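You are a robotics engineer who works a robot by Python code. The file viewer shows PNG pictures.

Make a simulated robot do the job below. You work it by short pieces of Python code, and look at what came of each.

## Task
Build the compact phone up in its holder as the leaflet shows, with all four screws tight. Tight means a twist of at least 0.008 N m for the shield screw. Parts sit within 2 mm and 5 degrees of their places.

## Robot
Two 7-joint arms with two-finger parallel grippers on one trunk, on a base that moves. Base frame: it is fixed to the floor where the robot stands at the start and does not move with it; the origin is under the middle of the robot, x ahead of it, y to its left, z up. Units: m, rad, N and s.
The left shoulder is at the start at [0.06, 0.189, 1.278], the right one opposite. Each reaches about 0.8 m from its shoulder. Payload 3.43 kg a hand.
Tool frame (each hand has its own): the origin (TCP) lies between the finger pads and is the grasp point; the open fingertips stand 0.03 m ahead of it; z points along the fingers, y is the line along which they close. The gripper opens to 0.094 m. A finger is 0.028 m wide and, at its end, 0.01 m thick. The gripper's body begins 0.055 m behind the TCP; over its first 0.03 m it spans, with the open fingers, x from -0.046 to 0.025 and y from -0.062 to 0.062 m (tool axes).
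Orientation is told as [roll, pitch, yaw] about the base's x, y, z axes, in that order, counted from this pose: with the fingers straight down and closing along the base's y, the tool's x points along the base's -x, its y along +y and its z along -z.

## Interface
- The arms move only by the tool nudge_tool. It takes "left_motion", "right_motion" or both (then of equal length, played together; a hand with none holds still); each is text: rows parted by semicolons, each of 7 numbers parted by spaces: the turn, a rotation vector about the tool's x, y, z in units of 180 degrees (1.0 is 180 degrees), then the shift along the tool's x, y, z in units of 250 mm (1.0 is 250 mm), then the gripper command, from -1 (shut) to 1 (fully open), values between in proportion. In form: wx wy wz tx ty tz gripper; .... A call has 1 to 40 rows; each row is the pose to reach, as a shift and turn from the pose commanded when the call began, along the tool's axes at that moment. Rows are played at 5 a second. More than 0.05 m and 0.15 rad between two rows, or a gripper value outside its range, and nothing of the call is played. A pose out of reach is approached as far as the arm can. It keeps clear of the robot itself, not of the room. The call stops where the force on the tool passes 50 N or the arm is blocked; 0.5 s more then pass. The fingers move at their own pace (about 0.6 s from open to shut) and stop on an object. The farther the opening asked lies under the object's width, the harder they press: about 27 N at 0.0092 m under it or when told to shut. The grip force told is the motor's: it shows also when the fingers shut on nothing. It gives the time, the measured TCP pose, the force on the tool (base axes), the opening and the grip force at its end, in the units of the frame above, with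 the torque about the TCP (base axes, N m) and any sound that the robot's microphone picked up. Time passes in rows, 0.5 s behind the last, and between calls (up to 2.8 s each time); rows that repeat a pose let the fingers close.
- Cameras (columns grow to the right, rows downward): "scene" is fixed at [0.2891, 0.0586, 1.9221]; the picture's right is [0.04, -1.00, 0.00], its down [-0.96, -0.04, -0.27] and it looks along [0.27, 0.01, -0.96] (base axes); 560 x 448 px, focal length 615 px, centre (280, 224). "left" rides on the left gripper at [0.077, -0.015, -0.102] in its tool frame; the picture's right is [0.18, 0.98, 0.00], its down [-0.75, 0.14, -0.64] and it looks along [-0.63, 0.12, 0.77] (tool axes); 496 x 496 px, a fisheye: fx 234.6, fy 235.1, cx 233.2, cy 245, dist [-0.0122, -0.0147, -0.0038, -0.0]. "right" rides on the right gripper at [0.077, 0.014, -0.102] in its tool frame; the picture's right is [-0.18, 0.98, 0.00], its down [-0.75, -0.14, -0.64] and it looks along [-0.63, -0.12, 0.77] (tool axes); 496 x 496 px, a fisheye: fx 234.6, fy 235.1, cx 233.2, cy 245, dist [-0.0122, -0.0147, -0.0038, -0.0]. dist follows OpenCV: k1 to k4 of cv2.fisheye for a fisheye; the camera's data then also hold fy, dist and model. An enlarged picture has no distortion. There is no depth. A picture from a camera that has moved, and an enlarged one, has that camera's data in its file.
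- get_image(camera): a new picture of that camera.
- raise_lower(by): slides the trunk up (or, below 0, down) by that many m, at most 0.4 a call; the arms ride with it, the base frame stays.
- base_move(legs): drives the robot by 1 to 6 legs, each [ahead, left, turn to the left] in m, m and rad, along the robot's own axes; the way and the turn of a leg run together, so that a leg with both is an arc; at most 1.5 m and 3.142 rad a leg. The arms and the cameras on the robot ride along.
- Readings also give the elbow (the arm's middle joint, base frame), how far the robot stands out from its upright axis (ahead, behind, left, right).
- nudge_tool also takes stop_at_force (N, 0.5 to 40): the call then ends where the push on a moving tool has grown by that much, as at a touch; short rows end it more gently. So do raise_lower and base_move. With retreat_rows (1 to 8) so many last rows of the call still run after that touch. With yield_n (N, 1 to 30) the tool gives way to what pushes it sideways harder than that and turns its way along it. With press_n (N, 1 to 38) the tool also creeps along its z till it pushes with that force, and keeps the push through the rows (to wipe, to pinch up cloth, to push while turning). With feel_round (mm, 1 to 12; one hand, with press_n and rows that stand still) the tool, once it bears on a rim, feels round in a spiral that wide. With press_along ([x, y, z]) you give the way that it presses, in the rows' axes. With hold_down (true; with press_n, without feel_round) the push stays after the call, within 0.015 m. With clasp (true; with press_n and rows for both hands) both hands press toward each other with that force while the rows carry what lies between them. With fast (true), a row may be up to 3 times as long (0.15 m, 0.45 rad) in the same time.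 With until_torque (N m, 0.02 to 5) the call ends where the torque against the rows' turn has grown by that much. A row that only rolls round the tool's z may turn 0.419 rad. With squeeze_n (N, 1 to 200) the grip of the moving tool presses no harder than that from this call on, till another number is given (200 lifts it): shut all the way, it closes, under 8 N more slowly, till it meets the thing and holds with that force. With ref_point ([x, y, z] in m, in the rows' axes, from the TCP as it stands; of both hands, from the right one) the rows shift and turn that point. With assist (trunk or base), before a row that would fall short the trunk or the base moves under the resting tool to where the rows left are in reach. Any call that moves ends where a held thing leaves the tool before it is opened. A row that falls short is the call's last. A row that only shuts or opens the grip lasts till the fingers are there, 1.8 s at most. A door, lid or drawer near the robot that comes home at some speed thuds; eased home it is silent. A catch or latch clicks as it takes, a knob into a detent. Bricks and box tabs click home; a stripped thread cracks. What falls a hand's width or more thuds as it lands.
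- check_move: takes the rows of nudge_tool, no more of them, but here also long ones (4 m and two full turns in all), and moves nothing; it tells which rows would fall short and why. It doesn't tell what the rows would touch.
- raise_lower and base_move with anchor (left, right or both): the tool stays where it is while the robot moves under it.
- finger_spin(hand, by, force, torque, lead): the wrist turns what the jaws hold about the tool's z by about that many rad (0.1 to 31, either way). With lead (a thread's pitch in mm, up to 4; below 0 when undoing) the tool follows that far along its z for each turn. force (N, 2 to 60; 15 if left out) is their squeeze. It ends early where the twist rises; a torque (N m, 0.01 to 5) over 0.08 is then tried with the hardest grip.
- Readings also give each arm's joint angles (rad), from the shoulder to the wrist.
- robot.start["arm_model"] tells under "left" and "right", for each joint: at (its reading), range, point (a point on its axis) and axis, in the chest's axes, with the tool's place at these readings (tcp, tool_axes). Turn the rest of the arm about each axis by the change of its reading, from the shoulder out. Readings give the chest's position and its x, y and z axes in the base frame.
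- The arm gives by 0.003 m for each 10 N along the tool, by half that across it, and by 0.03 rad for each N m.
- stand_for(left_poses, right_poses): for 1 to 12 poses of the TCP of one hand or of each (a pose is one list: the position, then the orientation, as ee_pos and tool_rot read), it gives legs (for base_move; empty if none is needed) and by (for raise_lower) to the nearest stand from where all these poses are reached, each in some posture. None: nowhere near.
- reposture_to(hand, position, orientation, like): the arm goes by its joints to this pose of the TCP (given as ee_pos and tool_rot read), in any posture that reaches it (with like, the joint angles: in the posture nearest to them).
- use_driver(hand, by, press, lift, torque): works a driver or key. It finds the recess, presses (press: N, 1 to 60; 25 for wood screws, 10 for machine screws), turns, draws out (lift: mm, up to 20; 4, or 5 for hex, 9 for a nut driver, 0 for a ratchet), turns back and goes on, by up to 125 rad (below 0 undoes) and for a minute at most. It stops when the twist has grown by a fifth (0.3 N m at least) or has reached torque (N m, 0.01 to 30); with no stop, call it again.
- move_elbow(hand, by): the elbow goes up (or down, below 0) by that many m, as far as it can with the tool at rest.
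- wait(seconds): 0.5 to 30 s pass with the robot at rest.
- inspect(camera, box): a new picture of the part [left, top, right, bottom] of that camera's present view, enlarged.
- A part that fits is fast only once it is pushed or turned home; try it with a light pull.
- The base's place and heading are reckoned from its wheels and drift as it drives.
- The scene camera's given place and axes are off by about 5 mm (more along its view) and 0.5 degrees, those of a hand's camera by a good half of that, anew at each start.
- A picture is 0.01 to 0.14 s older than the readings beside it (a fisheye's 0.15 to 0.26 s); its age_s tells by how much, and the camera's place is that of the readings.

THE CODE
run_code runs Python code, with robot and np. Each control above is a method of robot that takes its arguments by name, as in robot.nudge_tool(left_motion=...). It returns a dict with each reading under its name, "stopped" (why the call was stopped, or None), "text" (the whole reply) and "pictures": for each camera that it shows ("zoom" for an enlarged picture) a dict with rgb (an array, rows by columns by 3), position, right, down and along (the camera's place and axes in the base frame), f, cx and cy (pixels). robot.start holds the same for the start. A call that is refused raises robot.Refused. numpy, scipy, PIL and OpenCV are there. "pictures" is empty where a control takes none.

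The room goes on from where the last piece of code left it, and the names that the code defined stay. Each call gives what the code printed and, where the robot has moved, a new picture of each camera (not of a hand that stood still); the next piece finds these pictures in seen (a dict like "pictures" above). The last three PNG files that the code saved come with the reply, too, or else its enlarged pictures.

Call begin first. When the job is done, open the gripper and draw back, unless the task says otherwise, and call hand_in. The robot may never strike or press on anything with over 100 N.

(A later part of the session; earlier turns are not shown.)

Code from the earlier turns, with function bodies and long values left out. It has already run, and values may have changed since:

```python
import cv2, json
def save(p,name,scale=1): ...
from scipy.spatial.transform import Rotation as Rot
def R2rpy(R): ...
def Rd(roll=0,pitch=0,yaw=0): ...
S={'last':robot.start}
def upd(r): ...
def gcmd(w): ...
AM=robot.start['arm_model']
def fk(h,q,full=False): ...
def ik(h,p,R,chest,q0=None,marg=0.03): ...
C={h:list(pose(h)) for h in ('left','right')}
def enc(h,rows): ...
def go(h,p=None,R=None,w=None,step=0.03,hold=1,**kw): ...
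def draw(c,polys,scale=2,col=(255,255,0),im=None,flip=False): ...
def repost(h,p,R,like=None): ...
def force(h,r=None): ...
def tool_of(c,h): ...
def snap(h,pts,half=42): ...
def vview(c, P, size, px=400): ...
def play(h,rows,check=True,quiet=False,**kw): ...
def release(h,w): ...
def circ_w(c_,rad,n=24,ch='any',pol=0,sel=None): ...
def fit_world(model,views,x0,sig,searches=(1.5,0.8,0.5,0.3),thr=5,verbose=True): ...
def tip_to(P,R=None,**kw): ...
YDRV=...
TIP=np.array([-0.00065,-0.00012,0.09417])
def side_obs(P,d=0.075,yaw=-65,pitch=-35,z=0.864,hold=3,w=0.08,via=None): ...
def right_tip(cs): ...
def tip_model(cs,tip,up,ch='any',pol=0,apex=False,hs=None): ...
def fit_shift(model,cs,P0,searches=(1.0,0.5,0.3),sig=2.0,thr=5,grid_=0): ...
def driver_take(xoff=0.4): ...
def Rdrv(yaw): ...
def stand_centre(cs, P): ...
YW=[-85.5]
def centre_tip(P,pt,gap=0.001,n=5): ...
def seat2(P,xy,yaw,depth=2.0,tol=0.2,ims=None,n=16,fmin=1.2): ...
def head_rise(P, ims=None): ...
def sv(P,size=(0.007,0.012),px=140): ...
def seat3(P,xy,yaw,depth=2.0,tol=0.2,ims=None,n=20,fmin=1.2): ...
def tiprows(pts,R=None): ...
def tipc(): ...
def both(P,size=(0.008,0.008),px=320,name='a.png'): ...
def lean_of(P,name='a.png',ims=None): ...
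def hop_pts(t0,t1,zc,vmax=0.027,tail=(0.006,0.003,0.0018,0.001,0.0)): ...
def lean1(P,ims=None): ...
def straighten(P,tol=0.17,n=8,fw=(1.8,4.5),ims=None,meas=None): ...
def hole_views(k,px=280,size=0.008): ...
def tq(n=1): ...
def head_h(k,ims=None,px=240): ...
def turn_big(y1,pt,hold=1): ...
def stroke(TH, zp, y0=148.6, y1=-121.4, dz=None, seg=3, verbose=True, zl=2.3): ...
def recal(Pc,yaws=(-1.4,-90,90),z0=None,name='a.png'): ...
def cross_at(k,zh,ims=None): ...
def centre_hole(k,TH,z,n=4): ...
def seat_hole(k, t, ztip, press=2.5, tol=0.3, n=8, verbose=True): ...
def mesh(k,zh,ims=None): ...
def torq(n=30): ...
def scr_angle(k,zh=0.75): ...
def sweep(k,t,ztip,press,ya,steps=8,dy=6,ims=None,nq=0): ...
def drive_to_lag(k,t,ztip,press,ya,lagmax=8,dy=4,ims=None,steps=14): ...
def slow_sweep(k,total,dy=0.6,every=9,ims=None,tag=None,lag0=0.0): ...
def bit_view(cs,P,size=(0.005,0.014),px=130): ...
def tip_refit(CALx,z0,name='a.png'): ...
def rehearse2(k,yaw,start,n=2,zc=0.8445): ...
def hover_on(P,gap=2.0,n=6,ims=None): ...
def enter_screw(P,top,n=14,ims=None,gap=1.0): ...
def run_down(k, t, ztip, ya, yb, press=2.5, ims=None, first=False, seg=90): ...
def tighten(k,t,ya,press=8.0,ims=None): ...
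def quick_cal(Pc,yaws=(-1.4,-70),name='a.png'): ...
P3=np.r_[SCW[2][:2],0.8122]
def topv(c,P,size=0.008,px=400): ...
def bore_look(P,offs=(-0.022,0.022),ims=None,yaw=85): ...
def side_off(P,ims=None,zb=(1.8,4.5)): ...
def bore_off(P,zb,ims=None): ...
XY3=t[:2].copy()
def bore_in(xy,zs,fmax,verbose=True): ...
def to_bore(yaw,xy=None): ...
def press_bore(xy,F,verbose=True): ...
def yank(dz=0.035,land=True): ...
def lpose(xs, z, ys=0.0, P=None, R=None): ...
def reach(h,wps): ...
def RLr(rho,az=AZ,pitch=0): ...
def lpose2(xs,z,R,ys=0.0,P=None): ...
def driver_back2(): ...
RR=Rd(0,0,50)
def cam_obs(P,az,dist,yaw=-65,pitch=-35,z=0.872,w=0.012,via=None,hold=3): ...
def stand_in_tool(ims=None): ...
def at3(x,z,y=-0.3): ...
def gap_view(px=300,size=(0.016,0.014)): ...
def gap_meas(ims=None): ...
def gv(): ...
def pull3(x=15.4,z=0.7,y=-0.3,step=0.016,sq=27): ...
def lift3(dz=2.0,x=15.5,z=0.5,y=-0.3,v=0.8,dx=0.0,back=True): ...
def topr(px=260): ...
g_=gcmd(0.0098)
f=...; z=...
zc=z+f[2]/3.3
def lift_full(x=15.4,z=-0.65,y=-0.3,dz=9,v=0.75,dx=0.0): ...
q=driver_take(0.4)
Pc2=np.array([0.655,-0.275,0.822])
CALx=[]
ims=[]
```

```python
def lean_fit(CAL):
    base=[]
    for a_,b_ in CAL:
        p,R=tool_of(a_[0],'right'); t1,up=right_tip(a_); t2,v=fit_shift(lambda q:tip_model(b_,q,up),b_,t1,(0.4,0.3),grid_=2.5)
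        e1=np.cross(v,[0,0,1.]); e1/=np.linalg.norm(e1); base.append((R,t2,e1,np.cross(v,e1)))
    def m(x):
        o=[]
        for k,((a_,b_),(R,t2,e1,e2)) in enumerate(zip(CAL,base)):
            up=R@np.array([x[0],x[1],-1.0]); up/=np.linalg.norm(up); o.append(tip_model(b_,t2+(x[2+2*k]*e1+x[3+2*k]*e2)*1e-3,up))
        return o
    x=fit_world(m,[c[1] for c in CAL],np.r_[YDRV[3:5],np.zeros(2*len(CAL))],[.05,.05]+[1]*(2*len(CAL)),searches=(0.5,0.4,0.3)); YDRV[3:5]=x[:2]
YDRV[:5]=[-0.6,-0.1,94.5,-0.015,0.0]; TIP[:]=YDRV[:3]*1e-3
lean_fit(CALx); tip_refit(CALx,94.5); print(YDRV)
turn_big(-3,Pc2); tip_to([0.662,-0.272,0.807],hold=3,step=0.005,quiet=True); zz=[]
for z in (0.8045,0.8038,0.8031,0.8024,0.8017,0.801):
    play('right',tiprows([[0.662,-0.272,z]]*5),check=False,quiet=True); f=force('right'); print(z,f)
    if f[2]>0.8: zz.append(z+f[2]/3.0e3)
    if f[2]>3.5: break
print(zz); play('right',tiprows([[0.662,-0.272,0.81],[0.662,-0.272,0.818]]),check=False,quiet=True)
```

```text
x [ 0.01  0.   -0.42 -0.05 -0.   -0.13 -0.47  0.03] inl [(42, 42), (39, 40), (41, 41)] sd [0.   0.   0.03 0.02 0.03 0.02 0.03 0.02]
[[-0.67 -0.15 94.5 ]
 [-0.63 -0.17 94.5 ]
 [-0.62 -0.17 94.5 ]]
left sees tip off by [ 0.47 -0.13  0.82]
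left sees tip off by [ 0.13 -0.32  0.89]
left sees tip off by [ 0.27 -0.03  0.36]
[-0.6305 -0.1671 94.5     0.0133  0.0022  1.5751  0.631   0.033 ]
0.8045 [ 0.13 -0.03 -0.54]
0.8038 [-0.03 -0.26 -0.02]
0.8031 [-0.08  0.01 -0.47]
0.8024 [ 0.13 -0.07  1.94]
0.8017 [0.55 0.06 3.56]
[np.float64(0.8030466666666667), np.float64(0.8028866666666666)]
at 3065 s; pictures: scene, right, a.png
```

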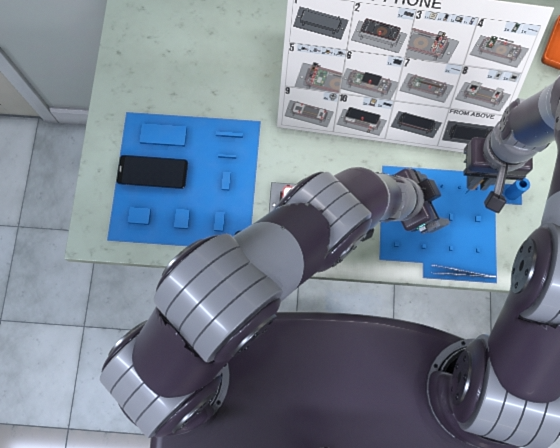

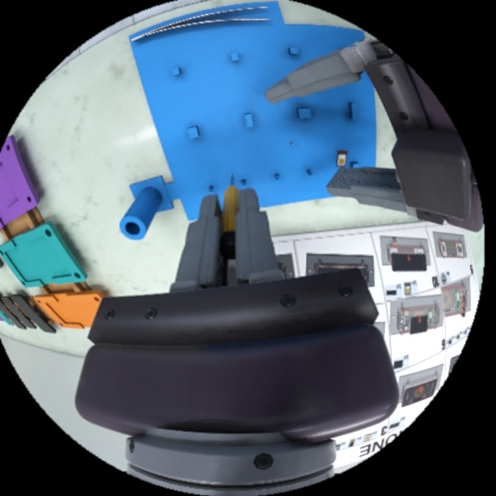

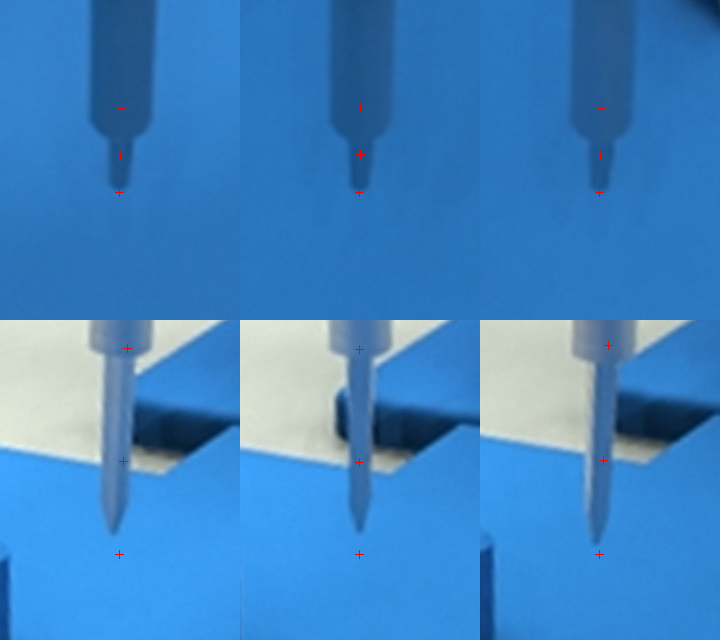

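```python
tip_to([P3[0],P3[1],0.82],hold=0,quiet=True); side_obs(P3,d=0.085)
got=[]; t=np.r_[XY3,0.8140]
for j in range(5):
    play('right',tiprows([t+[0,0,0.001]]*2+[t]*6),check=False,quiet=True); d=bore_off(P3,(4,6.5)); got.append(t[:2]-d); t[:2]=np.mean(got,0); print((d*1e3).round(2))
XY3=t[:2].copy(); print(XY3)
U3=np.array([np.cos(np.radians(236)),np.sin(np.radians(236)),0])
def lv(px=200,size=(0.011,0.014)):
    Pq=P3-[0,0,0.004]+U3*0.001; b_=snap('left',[Pq]); return np.uint8(255*(vview(b_,Pq,size,px)['rgb']/255.)**0.7)
ims=[lv()]; xy=XY3-U3[:2]*0.0002
play('right',tiprows([np.r_[xy,0.8115],np.r_[xy,0.809],np.r_[xy,0.807]]),check=False,quiet=True)
for z in (0.8062,0.8052,0.8042,0.8032,0.8024):
    play('right',tiprows([np.r_[xy,z]]*5),check=False,quiet=True); f=force('right'); print(z,f,'along shank %.1f'%(f@U3)); ims.append(lv())
    if f[2]>6: break
save(np.hstack(ims),'a.png')
```

```text
[0.64 0.05]
[0.39 0.19]
[0.08 0.38]
[-0.14  0.11]
[0.61 0.22]
[ 0.6769 -0.2648]
0.8062 [-0.04 -0.29  0.4 ] along shank 0.3
0.8052 [-0.01  0.39 -0.29] along shank -0.3
0.8042 [0.42 0.07 0.57] along shank -0.3
0.8032 [ 0.41 -0.54  2.06] along shank 0.2
0.8024 [ 0.19 -0.61  2.8 ] along shank 0.4
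at 3081 s; pictures: scene, right, left, a.png
```

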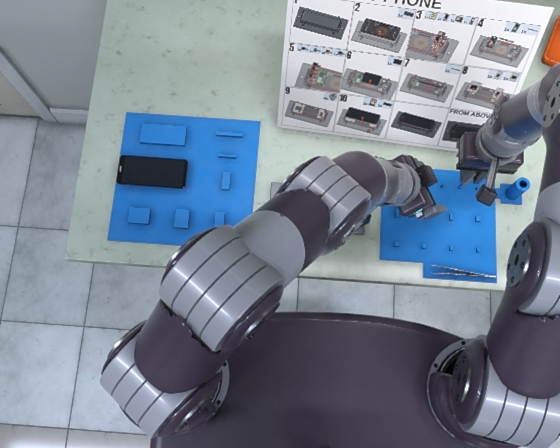

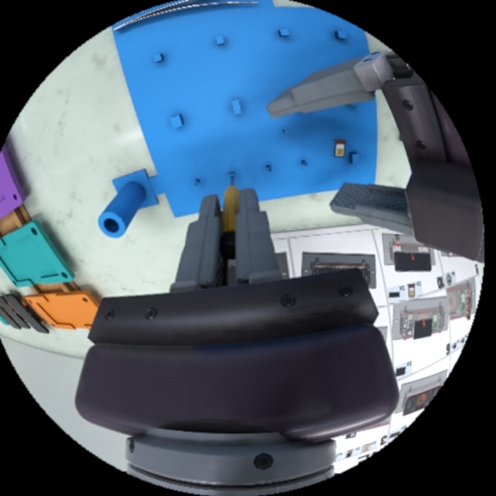

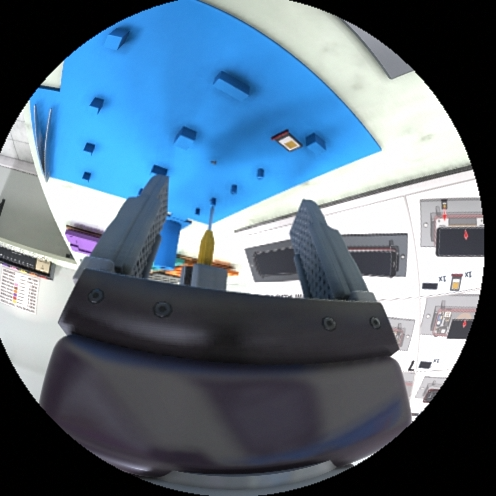

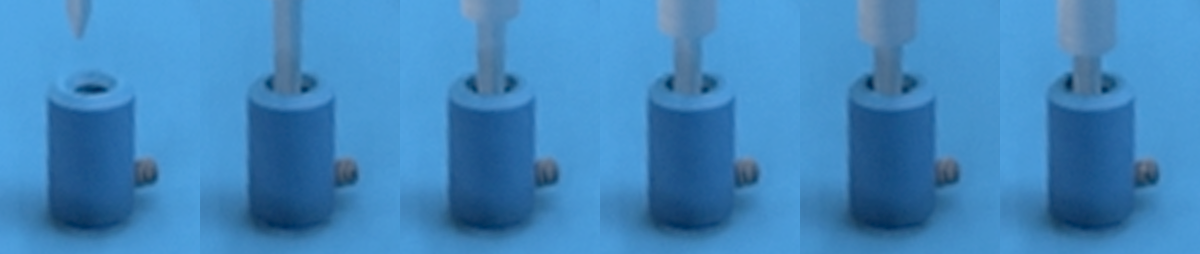

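```python
R0b=Rdrv(YW[0]); ax=np.cross(U3,[0,0,1.])   # turning about ax by +a moves the tip toward +U3
def lever_pose(a,zt=0.8034,off=-0.0003):
    Rr=Rot.from_rotvec(ax*np.radians(a)).as_matrix(); piv=np.r_[XY3+U3[:2]*off,0.8100]; tip=piv+Rr@np.array([0,0,zt-0.8100]); R=Rr@R0b
    return tip-R@TIP,R,-1.0
print((lever_pose(5)[0]+lever_pose(5)[1]@TIP-np.r_[XY3,0.8034])@U3)
print(robot.check_move(right_motion=';'.join(enc('right',[lever_pose(a) for a in (0,3,6,9,11)])))['text'][:200])
ims=[]
for a in (0,2,4,6,7.5,9):
    play('right',[lever_pose(a)]*6,check=False,quiet=True); f=force('right'); print(a,f,'along shank %.1f'%(f@U3)); ims.append(lv())
    if abs(f@U3)>2.2: break
save(np.hstack(ims),'a.png')
```

```text
0.0002752279021345778
every row is in reach
0 [ 0.35 -0.18  0.27] along shank -0.0
2 [-0.35 -0.28 -2.78] along shank 0.4
4 [ 0.03 -0.18 -2.87] along shank 0.1
6 [-0.14 -0.88 -0.19] along shank 0.8
7.5 [-0.25 -0.78 -1.06] along shank 0.8
9 [-0.33 -0.17  0.44] along shank 0.3
at 3089 s; pictures: scene, right, a.png
```

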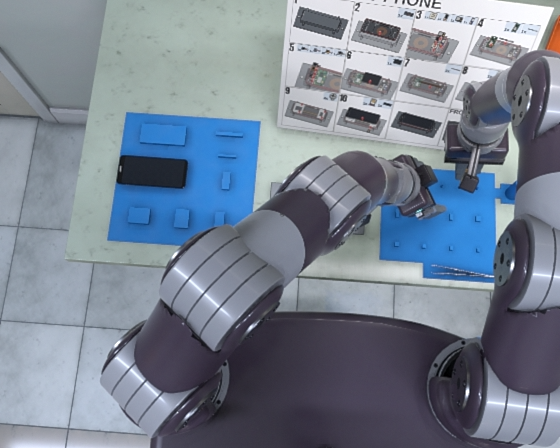

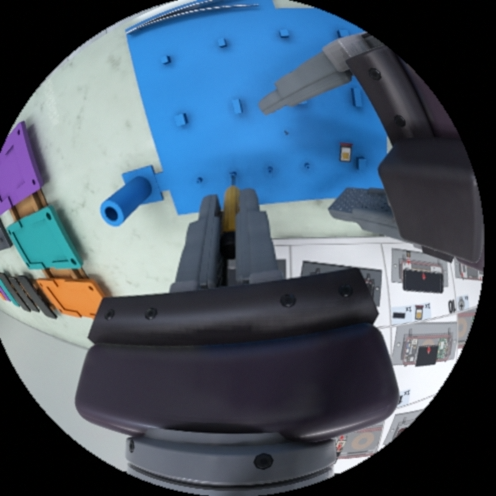

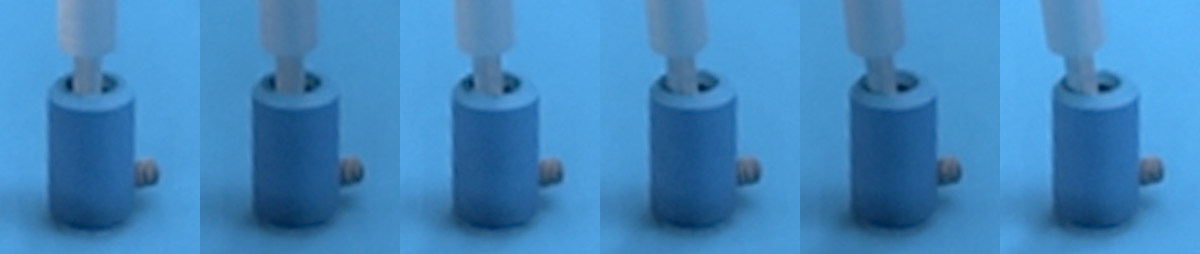

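```python
ims=[]
for zt in (0.8042,0.8050,0.8058,0.8066,0.8074,0.8085):
    play('right',[lever_pose(9,zt)]*5,check=False,quiet=True); f=force('right'); print(zt,f,'along shank %.1f'%(f@U3)); ims.append(lv())
save(np.hstack(ims),'a.png')
```

```text
0.8042 [ 0.21 -0.63 -2.12] along shank 0.4
0.805 [ 0.   -0.54 -1.83] along shank 0.4
0.8058 [ 0.06 -0.5  -4.61] along shank 0.4
0.8066 [-0.12  0.05 -4.7 ] along shank 0.0
0.8074 [-0.38  0.08 -4.62] along shank 0.1
0.8085 [-0.76  0.16 -0.09] along shank 0.3
at 3096 s; pictures: scene, right, a.png
```

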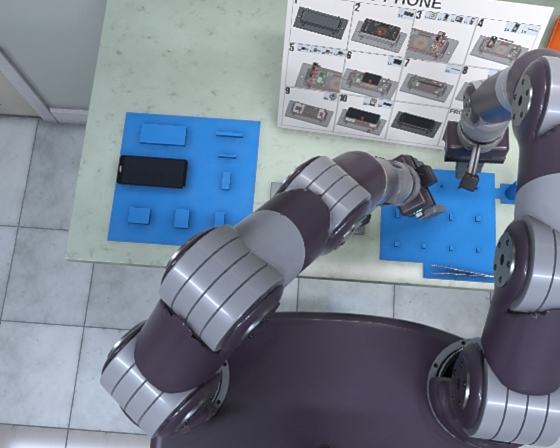

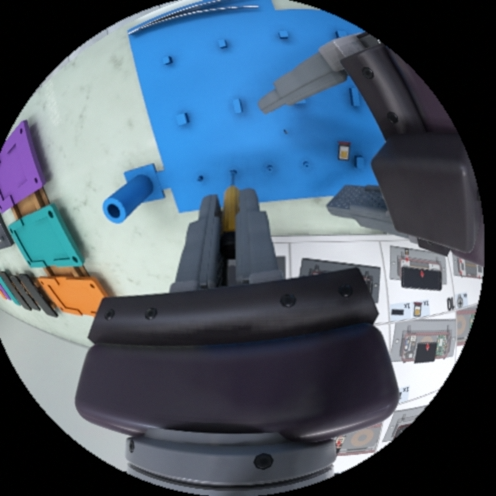

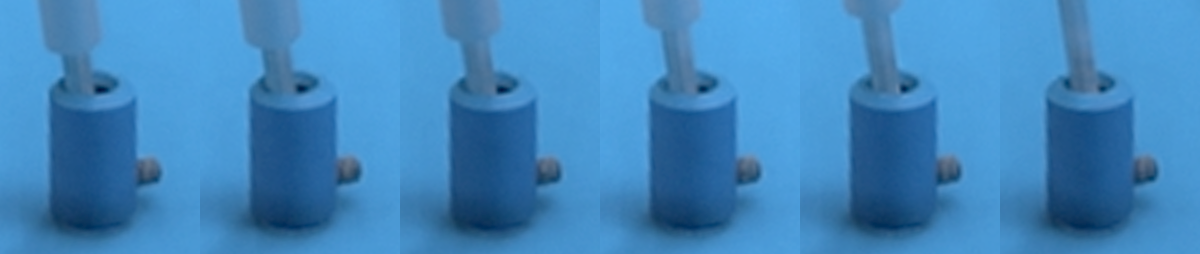

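```python
print(robot.check_move(right_motion=';'.join(enc('right',[lever_pose(a) for a in (6,9,12,16,20,24)])))['text'][:300])
play('right',[lever_pose(6,0.8085),lever_pose(3,0.8085),lever_pose(0,0.8085,-0.0002),lever_pose(0,0.806,-0.0002)]+[lever_pose(0,0.8032,-0.0002)]*5,check=False,quiet=True); print(force('right'))
ims=[]
for a in (4,9,11,13,15,17):
    r=play('right',[lever_pose(a,0.8032,-0.0003)]*6,check=False,quiet=True); f=force('right'); M=np.array(r['right_wrist_torque']); print(a,f,'along shank %.1f'%(f@U3),'M %.2f'%(M@ax)); ims.append(lv())
    if np.linalg.norm(f[:2])>4 or abs(f[2])>12: break
save(np.hstack(ims),'a.png')
```

```text
every row is in reach
[-0.32  0.16  3.44]
4 [-0.35 -1.28  3.15] along shank 1.3 M 0.02
9 [-0.8  -0.54  2.56] along shank 0.9 M -0.02
11 [-1.52  0.09  2.91] along shank 0.8 M -0.07
13 [-0.61 -0.43  3.78] along shank 0.7 M -0.01
15 [-0.97  0.03  4.99] along shank 0.5 M -0.04
17 [-0.13  0.06  5.83] along shank 0.0 M -0.03
at 3105 s; pictures: scene, right, a.png
```

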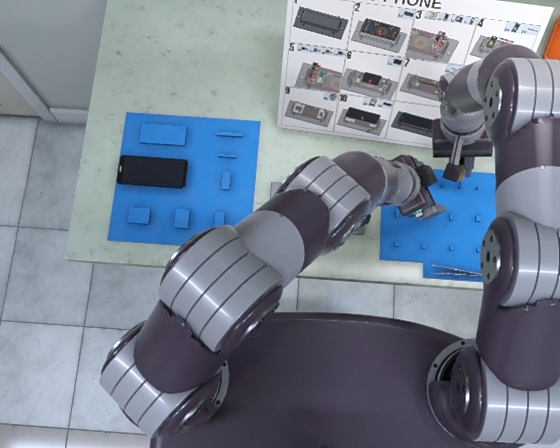

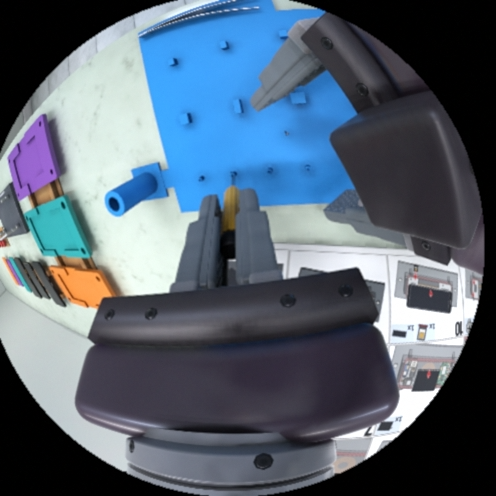

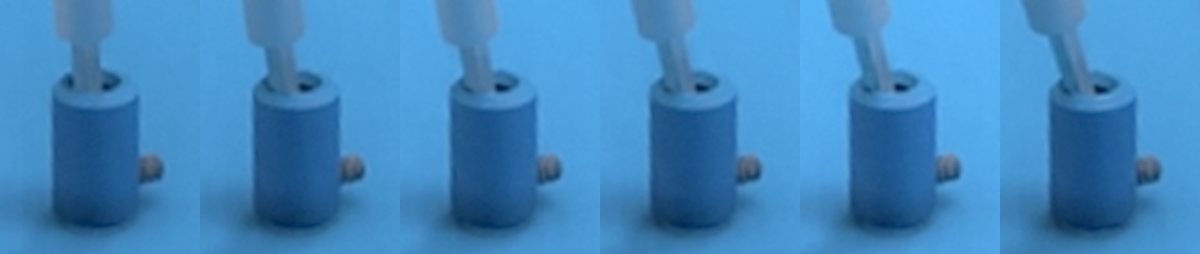

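```python
side_obs(P3,d=0.11,z=0.862); print(force('right'))
def Mavg(n=4):
    o=[]
    for _ in range(n): r=upd(robot.wait(seconds=0.5)); o.append(r['right_wrist_torque'])
    return np.mean(o,0)
def couple():
    M=Mavg(); F=force('right'); rm=np.r_[XY3,0.810]-C['right'][0]; return (M-np.cross(rm,F))@ax
ims=[lv()]; print('couple %.3f'%couple())
for zt in (0.8022,0.8012,0.8002,0.7992):
    r=play('right',[lever_pose(17,zt,-0.0005)]*6,check=False,quiet=True); f=force('right'); print(zt,f,'along shank %.1f'%(f@U3)); ims.append(lv())
    if np.linalg.norm(f)>15: break
print('couple %.3f'%couple())
save(np.hstack(ims),'a.png')
```

```text
[0.23 0.01 6.41]
couple -0.011
0.8022 [-0.19  1.36  7.66] along shank -1.0
0.8012 [ 0.79  1.51 10.06] along shank -1.7
0.8002 [ 0.62  2.33 12.6 ] along shank -2.3
0.7992 [ 0.51  2.95 14.9 ] along shank -2.7
couple -0.014
at 3119 s; pictures: scene, left, a.png
```

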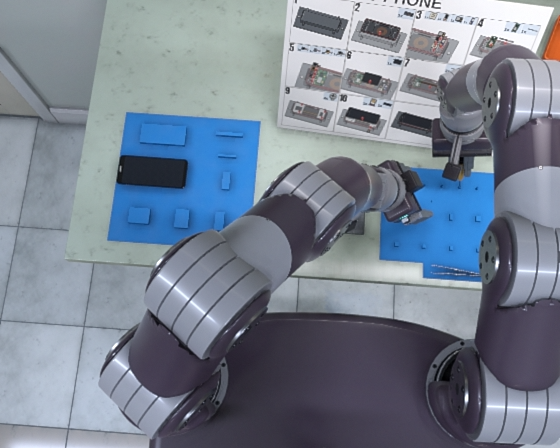

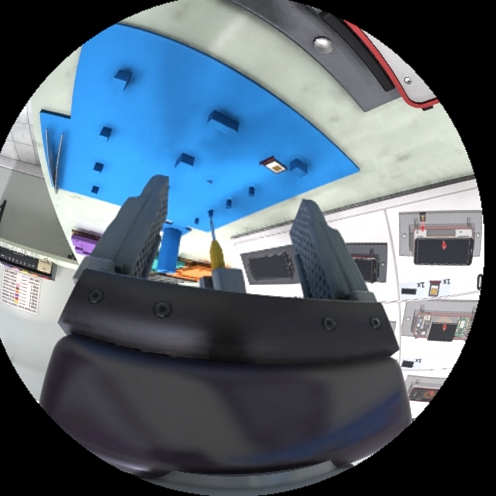

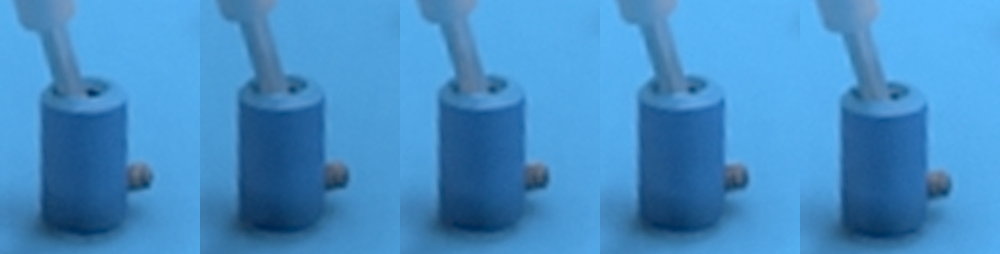

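```python
def shank(ims=None):
    Pq=P3-[0,0,0.004]; b_=snap('left',[Pq]); v=vview(b_,Pq,(0.014,0.014),350); im=np.float32(v['rgb']); mm=25.0
    B_=cv2.GaussianBlur(im[...,2],(0,0),1.5); pr=np.gradient(B_[150:200].mean(0)); xs_=np.arange(350); cs_=np.arange(140,210,0.5); xc=cs_[(np.interp(cs_+2.36*mm,xs_,pr)-np.interp(cs_-2.36*mm,xs_,pr)).argmax()]
    col=np.gradient(B_[:,int(xc)-25:int(xc)+25].mean(1)); yt=col[70:150].argmin()+70
    red=cv2.GaussianBlur(im[...,0]/(im[...,2]+5),(0,0),1.5); m_=red>0.55; m_[:yt-10]=False; I,J=np.nonzero(m_)
    if ims is not None: ims.append(cv2.resize(np.uint8(255*(v['rgb']/255.)**0.7)[20:330,70:330],None,fx=0.6,fy=0.6,interpolation=cv2.INTER_AREA))
    if len(I)<30: return None
    return np.round([(J.max()-xc)/mm,(I.mean()-yt)/mm,len(I)/mm**2],2)
ims=[]; print(shank(ims))
for zt in (0.802,0.8045,0.8055,0.8065,0.8075,0.8085,0.8095):
    r=play('right',[lever_pose(17,zt,-0.0005)]*4,check=False,quiet=True); f=force('right'); print(zt,f,shank(ims))
save(np.hstack(ims),'a.png')
```

```text
[3.16 5.42 0.15]
0.802 [0.57 1.33 7.47] [3.2  3.68 0.12]
0.8045 [ 0.81 -0.75  2.88] [3.2  3.58 0.18]
0.8055 [ 0.4  -0.71  0.62] [3.2  3.6  0.17]
0.8065 [-0.09 -0.93 -1.95] [3.28 3.59 0.18]
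0.8075 [ 0.05 -0.23 -2.22] [3.12 3.59 0.08]
0.8085 [ 0.5  -0.79 -2.45] [3.2  3.61 0.14]
0.8095 [ 0.16 -0.22 -0.35] [3.16 3.52 0.14]
at 3126 s; pictures: scene, right, a.png
```

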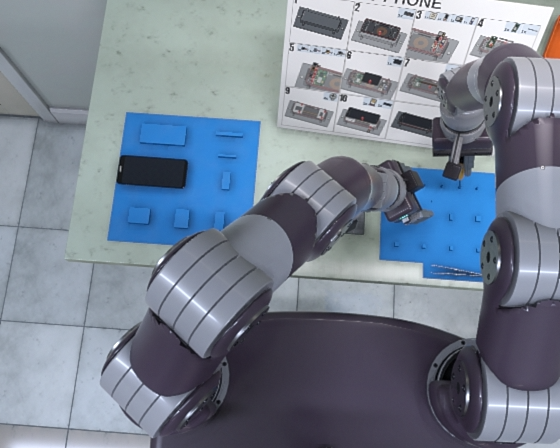

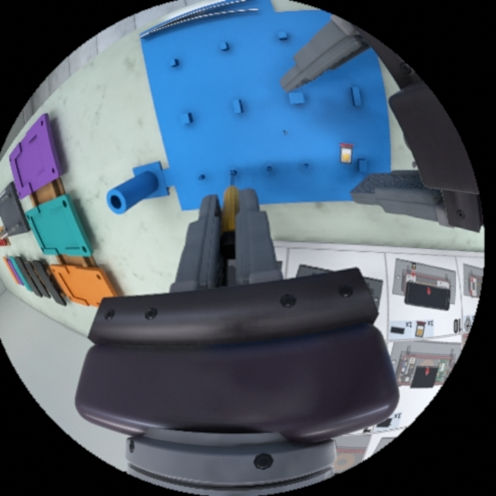

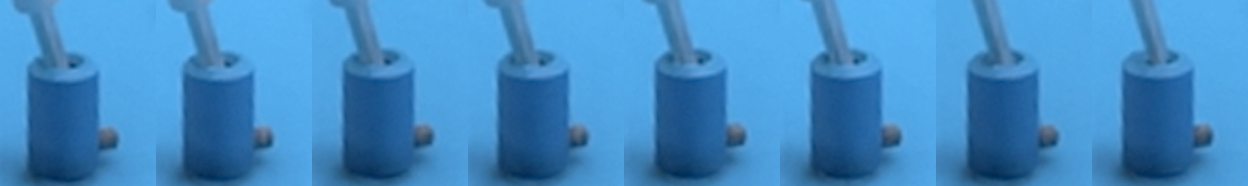

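```python
play('right',[lever_pose(14,0.812,-0.0003),lever_pose(8,0.816,0),lever_pose(4,0.822,0),lever_pose(0,0.83,0)],check=False,quiet=True)
tip_to([0.655,-0.28,0.86],Rdrv(-3),hold=1,quiet=True); YW[0]=-3
side_obs(P3,d=0.15,z=0.885)
def Rslant(az,tilt,roll=0):
    # driver's top toward azimuth az, camera on top
    return Rd(0,tilt,az)@Rot.from_euler('z',roll,degrees=True).as_matrix()@Rd(0,0,0).T@Rdrv(0)
for az in (150,170,190):
    for tilt in (55,62):
        R=Rslant(az,tilt); poses=[]
        for z in (0.804,0.815):
            p=np.r_[P3[:2]+U3[:2]*0.0033,z]-R@TIP; poses.append([float(v) for v in np.r_[p,R2rpy(R)]])
        r=robot.stand_for(right_poses=poses); print(az,tilt,R[:,2].round(2),r['text'][:160].replace('\n',' | '))
```

```text
150 55 [ 0.71 -0.42 -0.56] legs: [] | by: 0.0
150 62 [ 0.77 -0.45 -0.46] legs: [] | by: 0.0
170 55 [ 0.81 -0.15 -0.56] legs: [[0.0, -0.075, 0.0]] | by: 0.0
170 62 [ 0.88 -0.16 -0.46] legs: [[0.075, 0.0, 0.0]] | by: 0.0
190 55 [ 0.81  0.14 -0.56] legs: [] | by: 0.0
190 62 [ 0.88  0.15 -0.46] legs: [] | by: 0.0
at 3130 s; pictures: scene, right, left
```

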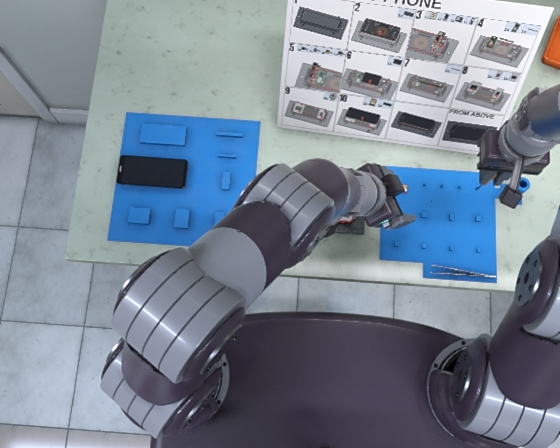

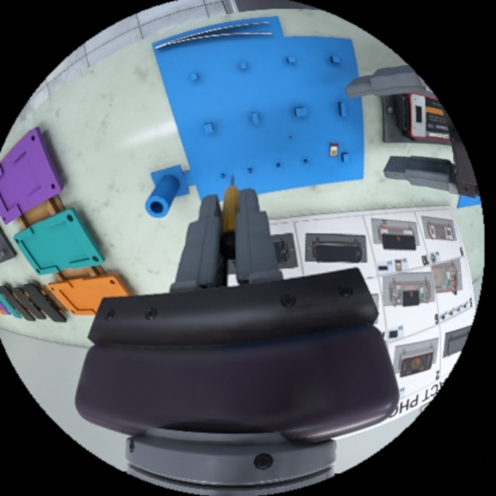

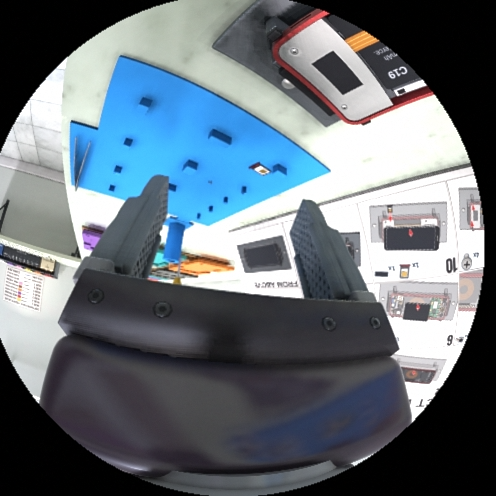

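```python
go('left',np.r_[C['left'][0][:2],0.93],hold=0,quiet=True)
go('left',[0.60,0.20,0.95],Rd(0,-25,-70),hold=1)
print(S['last']['left_joint angles'])
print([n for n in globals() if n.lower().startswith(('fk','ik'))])
am=robot.start['arm_model']['right']; print({k:(v if k!='joints' else [(j['at'],j['range']) for j in v]) for k,v in am.items()} if isinstance(am,dict) else am)
```

```text
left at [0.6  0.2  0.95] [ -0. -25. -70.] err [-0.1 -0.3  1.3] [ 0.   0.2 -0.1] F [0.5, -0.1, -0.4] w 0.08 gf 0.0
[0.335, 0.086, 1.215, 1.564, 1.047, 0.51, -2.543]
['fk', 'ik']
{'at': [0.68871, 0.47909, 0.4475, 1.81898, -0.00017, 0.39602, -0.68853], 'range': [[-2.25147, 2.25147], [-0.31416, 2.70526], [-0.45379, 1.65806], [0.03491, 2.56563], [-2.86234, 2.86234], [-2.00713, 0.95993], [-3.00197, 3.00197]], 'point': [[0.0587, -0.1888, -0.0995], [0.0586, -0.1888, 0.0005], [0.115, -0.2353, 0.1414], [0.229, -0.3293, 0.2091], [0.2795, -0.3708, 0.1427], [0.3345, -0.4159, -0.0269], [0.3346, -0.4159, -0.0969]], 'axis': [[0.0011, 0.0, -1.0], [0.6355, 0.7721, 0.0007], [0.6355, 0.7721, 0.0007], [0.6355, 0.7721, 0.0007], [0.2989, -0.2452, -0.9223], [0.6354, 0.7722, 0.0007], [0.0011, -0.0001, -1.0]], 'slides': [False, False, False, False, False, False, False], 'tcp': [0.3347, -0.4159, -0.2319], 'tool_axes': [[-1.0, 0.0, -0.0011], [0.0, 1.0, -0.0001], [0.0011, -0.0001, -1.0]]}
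at 3133 s; pictures: scene, left
```

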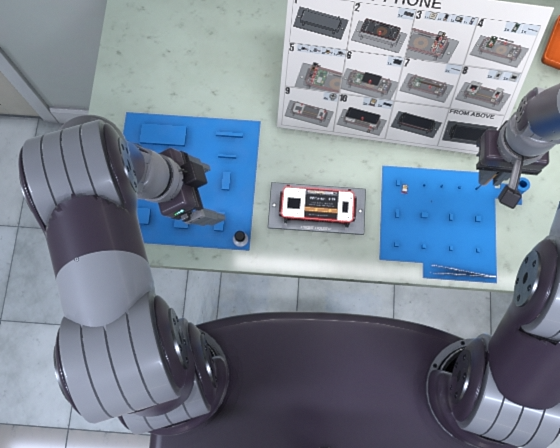

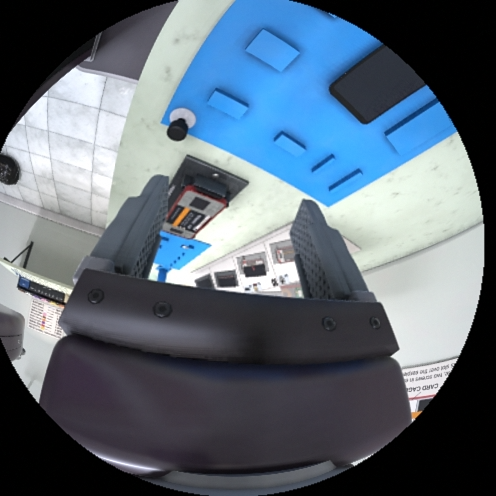

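```python
rng=np.random.default_rng(0); ch=np.array(S['last']['chest position']); print(ch)
def postures(h,p,R,n=14,marg=0.08):
    rg=np.array(AM[h]['range']); out=[]
    for _ in range(n):
        q,e=ik(h,p,R,ch,rng.uniform(rg[:,0],rg[:,1]),marg=marg)
        if e<1e-3 and not any(np.abs(q[[0,4,5,6]]-o[[0,4,5,6]]).max()<0.4 for o in out): out.append(q)
    return out
for az,tilt in ((150,57),(165,57),(180,57),(195,57)):
    R=Rslant(az,tilt); p=np.r_[P3[:2]+U3[:2]*0.0033,0.805]-R@TIP
    for q in postures('right',p,R):
        pts=np.array(fk('right',q,True)[2])+ch; print(az,tilt,q.round(2),'elbow',pts[3].round(2),'wrist',pts[5].round(2))
```

```text
[0.2436 0.0006 1.2194]
150 57 [-0.3   0.75  1.32  1.45  0.7  -1.29 -2.85] elbow [ 0.52 -0.12  1.23] wrist [ 0.46 -0.14  0.97]
180 57 [ 0.58  1.03  0.94  1.78 -0.48 -1.53  2.82] elbow [ 0.53 -0.34  1.21] wrist [ 0.42 -0.27  0.97]
195 57 [ 0.84  1.51 -0.02  2.26 -0.88 -1.35  2.59] elbow [ 0.52 -0.43  1.21] wrist [ 0.43 -0.33  0.97]
at 3133 s; pictures: none, as the robot has not moved
```

```python
tip_to([0.635,-0.24,0.865],hold=0,quiet=True); turn_big(125,tipc())
print(S['last']['right_joint angles'])
R=Rslant(150,35,25); tp=np.array([0.655,-0.255,0.875]); p=tp-R@TIP
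q,e=ik('right',p,R,ch,[-0.1,0.7,0.7,1.7,0.5,-0.7,-2.4],marg=0.08); print(q.round(2),e)
q0=np.array(S['last']['right_joint angles']); chn=np.array(S['last']['chest position'])
for s in np.linspace(0,1,6):
    P_,R_=fk('right',q0+(q-q0)*s); print((P_+chn+R_@TIP).round(3))
repost('right',p,R,like=q)
R=Rslant(150,57,25); tip_to([0.665,-0.262,0.84],R,hold=3); print(S['last']['right_joint angles'],S['last']['chest position'])
```

```text
[0.147, 0.522, 0.459, 1.892, -0.035, 0.265, -2.295]
[-0.11  0.36  0.86  2.1   0.53 -0.77 -2.56] 3.5794420354531785e-08
[ 0.635 -0.239  0.866]
[ 0.648 -0.219  0.855]
[ 0.657 -0.212  0.85 ]
[ 0.661 -0.216  0.851]
[ 0.661 -0.231  0.859]
[ 0.655 -0.255  0.875]
Traceback (most recent call last):
  File "code291", line 9, in <module>
    repost('right',p,R,like=q)
    ~~~~~~^^^^^^^^^^^^^^^^^^^^
  File "code23", line 4, in repost
    r=upd(robot.reposture_to(hand=h,position=[float(x) for x in p],orientation=[float(x) for x in R2rpy(R)],**kw))
          ~~~~~~~~~~~~~~~~~~^^^^^^^^^^^^^^^^^^^^^^^^^^^^^^^^^^^^^^^^^^^^^^^^^^^^^^^^^^^^^^^^^^^^^^^^^^^^^^^^^^^^^
Refused: it found no way there; nothing moved
at 3139 s; pictures: scene, right
```

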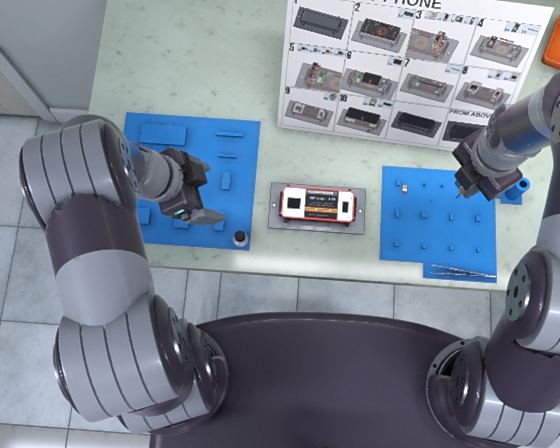

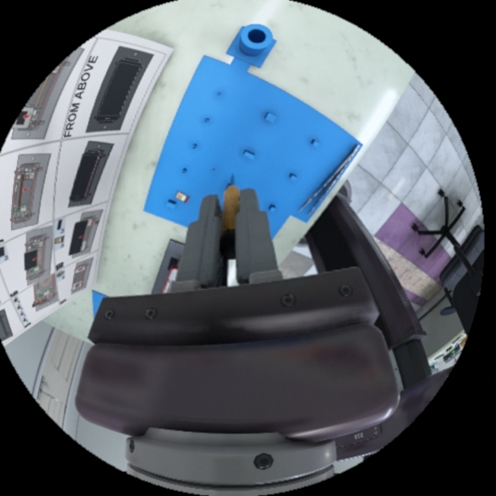

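```python
def reach_tip(wps):
    return reach('right',[(np.array(t)-R@TIP,R) for t,R in wps])
for az,roll in ((150,25),(150,0),(165,40),(180,55),(190,65),(200,75)):
    print(az,roll,reach_tip([([0.645,-0.25,0.86],Rslant(az,20,roll)),([0.66,-0.26,0.85],Rslant(az,40,roll)),([0.668,-0.262,0.83],Rslant(az,57,roll)),([0.675,-0.267,0.805],Rslant(az,57,roll))]))
```

```text
150 25 right hand would fall short: row 3, 4 (row 3: joint 3, 6 at its end (1 is at the shoulder); short by 0.019 m and 0.14 rad; another posture of the arm reaches the last pose; with assist the robot looks for a place from which the rows are in reach)
150 0 right hand would fall short: row 3, 4 (row 3: joint 3, 6 at its end (1 is at the shoulder); short by 0.019 m and 0.14 rad; another posture of the arm reaches the last pose; with assist the robot looks for a place from which the rows are in reach)
165 40 right hand would fall short: row 2, 3, 4 (row 2: joint 2 at its end (1 is at the shoulder); short by 0.029 m and 0.332 rad; another posture of the arm reaches the last pose; with assist the robot looks for a place from which the rows are in reach)
180 55 every row is in reach
190 65 right hand would fall short: row 1, 2, 3, 4 (row 1: joint 2, 3, 7 at its end (1 is at the shoulder); short by 0.005 m and 0.052 rad; another posture of the arm reaches the last pose; with assist the robot looks for a place from which the rows are in reach)
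200 75 right hand would fall short: row 1, 2, 3, 4 (row 1: joint 2, 3, 7 at its end (1 is at the shoulder); short by 0.006 m and 0.07 rad; another posture of the arm reaches the last pose; with assist the robot looks for a place from which the rows are in reach)
at 3139 s; pictures: scene
```

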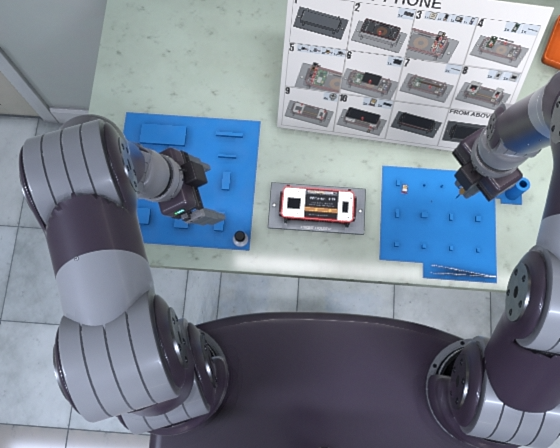

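```python
for t_,R in (([0.645,-0.25,0.86],Rslant(180,20,55)),([0.66,-0.26,0.85],Rslant(180,40,55)),([0.668,-0.262,0.84],Rslant(180,57,55))):
    tip_to(t_,R,hold=0,quiet=True); print(S['last']['right_joint angles'],S['last']['right_elbow'],S['last']['chest position'])
for az,roll in ((150,25),(160,30),(170,35)):
    print(az,roll,reach_tip([([0.668,-0.262,0.835],Rslant(az,57,roll)),([0.675,-0.267,0.805],Rslant(az,57,roll)),([0.677,-0.269,0.815],Rslant(az,57,roll))]))
```

```text
[0.239, 0.187, 0.972, 1.895, -0.284, -0.271, -2.133] [0.4842, -0.231, 1.4101] [0.2432, 0.0006, 1.2194]
[0.394, 0.225, 1.281, 1.829, -0.316, -0.892, -2.288] [0.4839, -0.2633, 1.353] [0.2431, 0.0005, 1.2194]
[0.555, 0.475, 1.484, 1.58, -0.464, -1.354, -2.396] [0.4739, -0.2984, 1.2651] [0.2422, -0.001, 1.2169]
150 25 right hand would fall short: row 1, 2, 3 (row 1: the arm would meet the robot's body; short by 0.035 m and 0.419 rad; another posture of the arm reaches the last pose; with assist the robot looks for a place from which the rows are in reach)
160 30 right hand would fall short: row 1, 2, 3 (row 1: the arm would meet the robot's body; short by 0.023 m and 0.314 rad; another posture of the arm reaches the last pose; with assist the robot looks for a place from which the rows are in reach)
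170 35 right hand would fall short: row 1 (row 1: the arm would meet the robot's body; short by 0.009 m and 0.175 rad; another posture of the arm reaches the last pose; with assist the robot looks for a place from which the rows are in reach)
at 3143 s; pictures: scene, right
```

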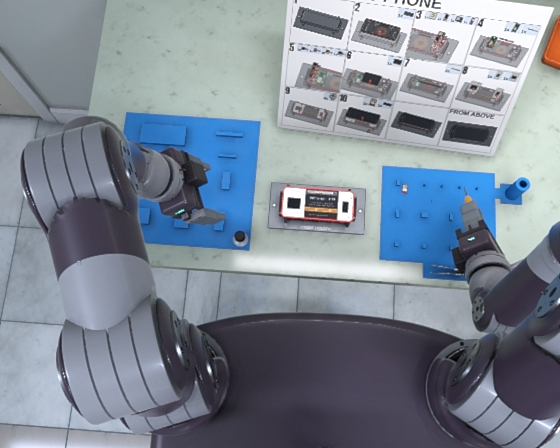

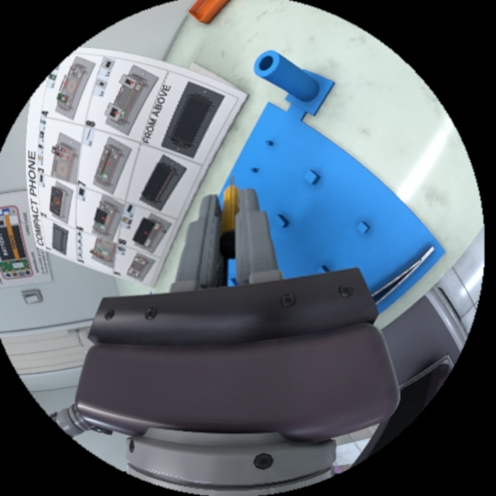

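```python
RS=Rslant(180,57,55)
print(reach_tip([([0.670,-0.267,0.82],RS),([0.670,-0.267,0.803],RS),([0.679,-0.267,0.803],RS),([0.679,-0.267,0.815],RS)]))
def tip_rel(h=0.15,ims=None,px=300):
    a_=snap('right',[P3-[0,0,0.004]]); t1,up=right_tip(a_); s=stand_centre(a_,P3); v=t1-a_[0]['position']; q=t1+v*(0.8035+h*1e-3-t1[2])/v[2]
    if ims is not None:
        vv=vview(a_,s-[0,0,0.005]+U3*0.002,(0.016,0.016),px); vv['rgb']=np.uint8(255*(vv['rgb']/255.)**0.7); ims.append(np.array(draw(vv,[[t1],circ_w(s-[0,0,0.00125],2.36e-3,32)[0]],1,(255,0,0))))
    return ((q-s)*1e3)[:2],(t1[2]-0.8035)*1e3
tip_to([0.669,-0.2675,0.82],RS,hold=0,quiet=True,step=0.012); tip_to([0.669,-0.2675,0.807],hold=4,step=0.005); ims=[]
print(tip_rel(3.5,ims))
for z in (0.8055,0.8047,0.8039,0.8031,0.8023,0.8015):
    play('right',tiprows([[0.669,-0.2675,z]]*5),check=False,quiet=True); f=force('right'); print(z,f)
    if f[2]>0.9: break
print(tip_rel(0.1,ims)); save(np.hstack(ims),'a.png')
```

```text
every row is in reach
right at [ 0.5896 -0.267   0.8582] [-51.8  29.2 110.2] err [-0.8 -1.2  1. ] [ 0.  -0.1  0. ] F [-0.22, 0.05, -0.56] w 0.0128 gf 27.4
(array([-6.9397, -3.3325]), np.float64(3.927137092592403))
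0.8055 [ 0.22 -0.18 -0.17]
0.8047 [ 0.28  0.05 -0.25]
0.8039 [ 0.09 -0.04 -0.09]
0.8031 [-0.22 -0.09 -0.39]
0.8023 [0.1  0.27 0.2 ]
0.8015 [0.29 0.23 1.18]
(array([-7.08  , -2.9437]), np.float64(-0.8007835679608721))
at 3152 s; pictures: scene, right, a.png
```

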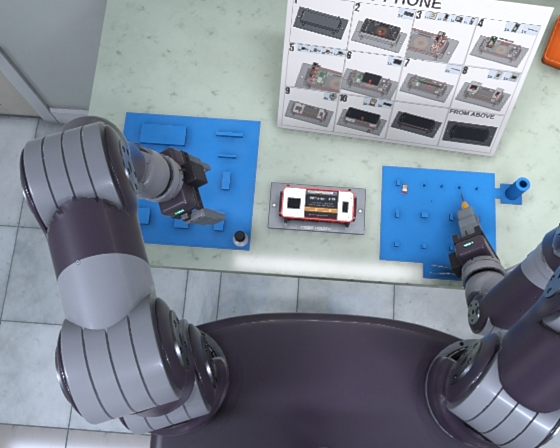

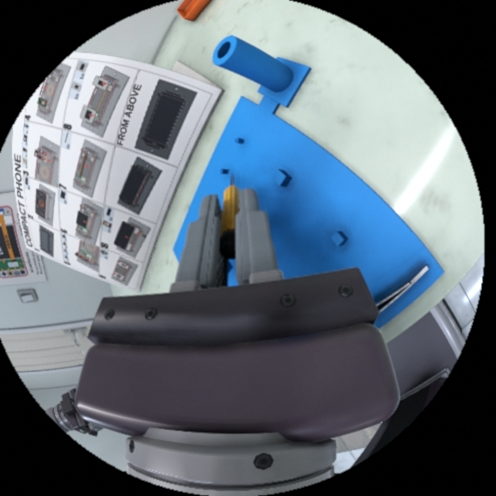

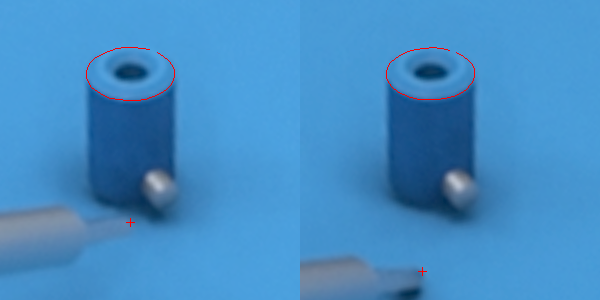

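```python
OFFS=np.array([0.669,-0.2675])-np.array([-7.08,-2.94])*1e-3
def sl(x,y,z=0.8017): return np.r_[OFFS+np.array([x,y])*1e-3,z]
ims=[]; yc=-2.65
for x in (-4.5,-3.2,-2.2,-1.3,-0.4):
    play('right',tiprows([sl(x,yc,0.8021),sl(x,yc)]+[sl(x,yc)]*4),check=False,quiet=True); f=force('right'); d,_=tip_rel(0.1,ims,px=260); print(x,round(yc,2),d.round(2),f)
    if x<-3: yc+=0.6*(-2.65-d[1])
    if np.linalg.norm(f)>5: break
save(np.hstack(ims),'a.png')
```

```text
-4.5 -2.65 [-4.93 -2.5 ] [-0.63 -0.42  1.58]
-3.2 -2.74 [-3.45 -2.51] [-0.12  0.1   1.59]
-2.2 -2.82 [-2.67 -2.52] [-0.26  0.01  0.21]
-1.3 -2.82 [-1.68 -2.69] [-0.03  0.06 -0.2 ]
-0.4 -2.82 [-1.43 -2.81] [-0.77  0.08 -0.48]
at 3158 s; pictures: scene, right, a.png
```

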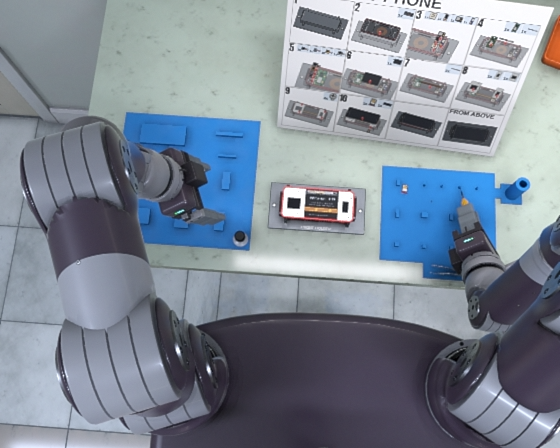

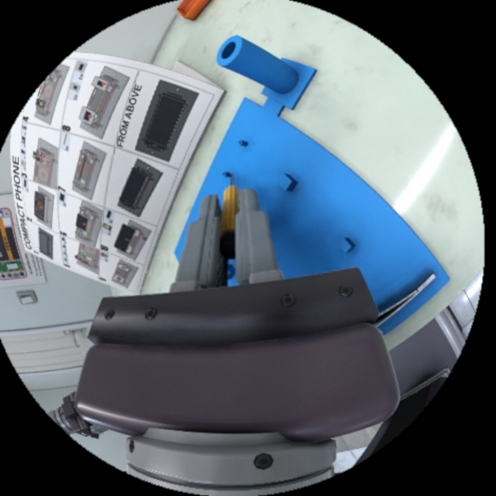

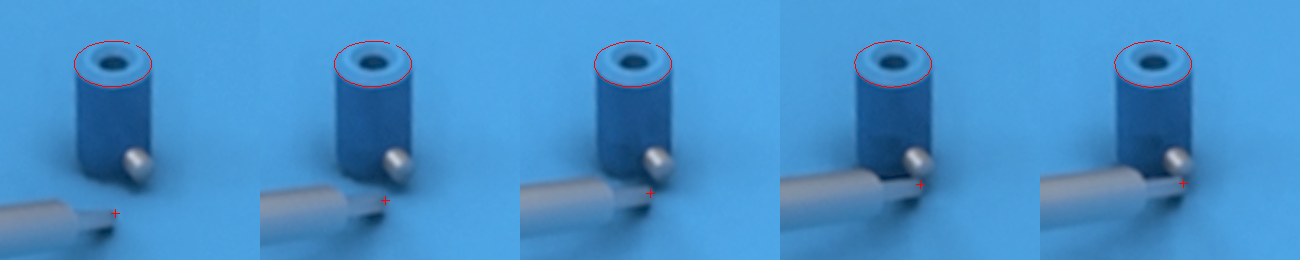

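```python
ims=[]; yc=-2.65
for x in (0.3,1.0,1.7,2.4,3.1):
    play('right',tiprows([sl(x,yc,0.8015)]*5),check=False,quiet=True); f=force('right'); d,_=tip_rel(0.1,ims,px=260); print(x,round(yc,2),d.round(2),f)
    if np.linalg.norm(f)>6: break
save(np.hstack(ims),'a.png')
```

```text
0.3 -2.65 [-1.38 -2.89] [-1.97  0.33  1.61]
1.0 -2.65 [-1.29 -2.95] [-3.58  0.1   2.14]
1.7 -2.65 [-1.27 -3.  ] [-3.63 -0.29  2.27]
2.4 -2.65 [-1.25 -3.12] [-5.58 -0.31  2.54]
at 3163 s; pictures: scene, a.png
```

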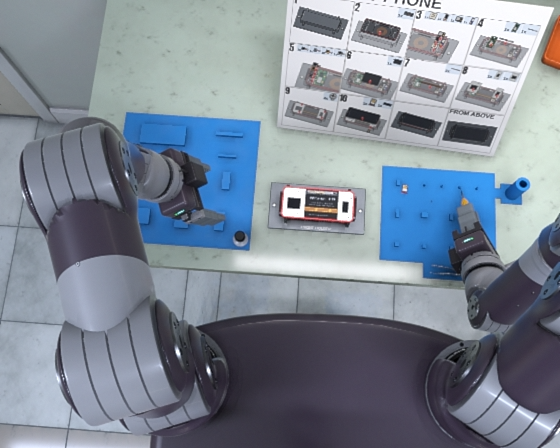

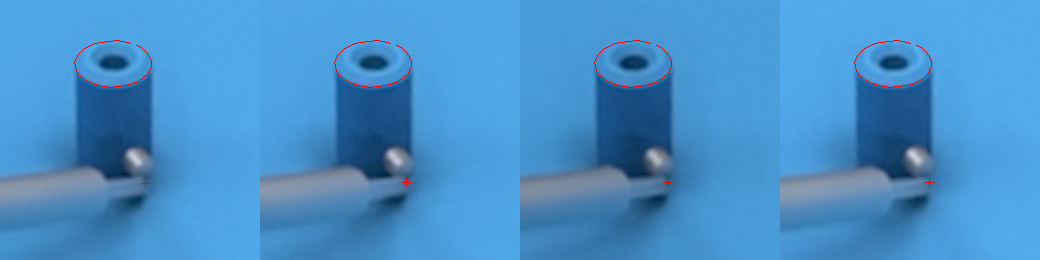

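```python
ims=[]; x=2.4; z=0.8015
for j in range(5):
    x+=0.8; z-=0.00045
    play('right',tiprows([sl(x,-2.5,z)]*5),check=False,quiet=True); f=force('right'); d,_=tip_rel(0.1,ims,px=260); print(round(x,1),d.round(2),f)
    if np.linalg.norm(f)>16 or np.linalg.norm(f)<3: break
save(np.hstack(ims),'a.png')
```

```text
3.2 [-1.03 -3.17] [-6.87 -0.64  3.23]
4.0 [-0.85 -3.25] [-6.9  -0.68  2.89]
4.8 [-0.72 -3.41] [-8.93 -1.22  5.42]
5.6 [-0.31 -3.47] [-8.9  -1.11  5.82]
6.4 [ 4.32 -2.59] [-1.99 -0.05  4.01]
at 3168 s; pictures: scene, right, a.png
```

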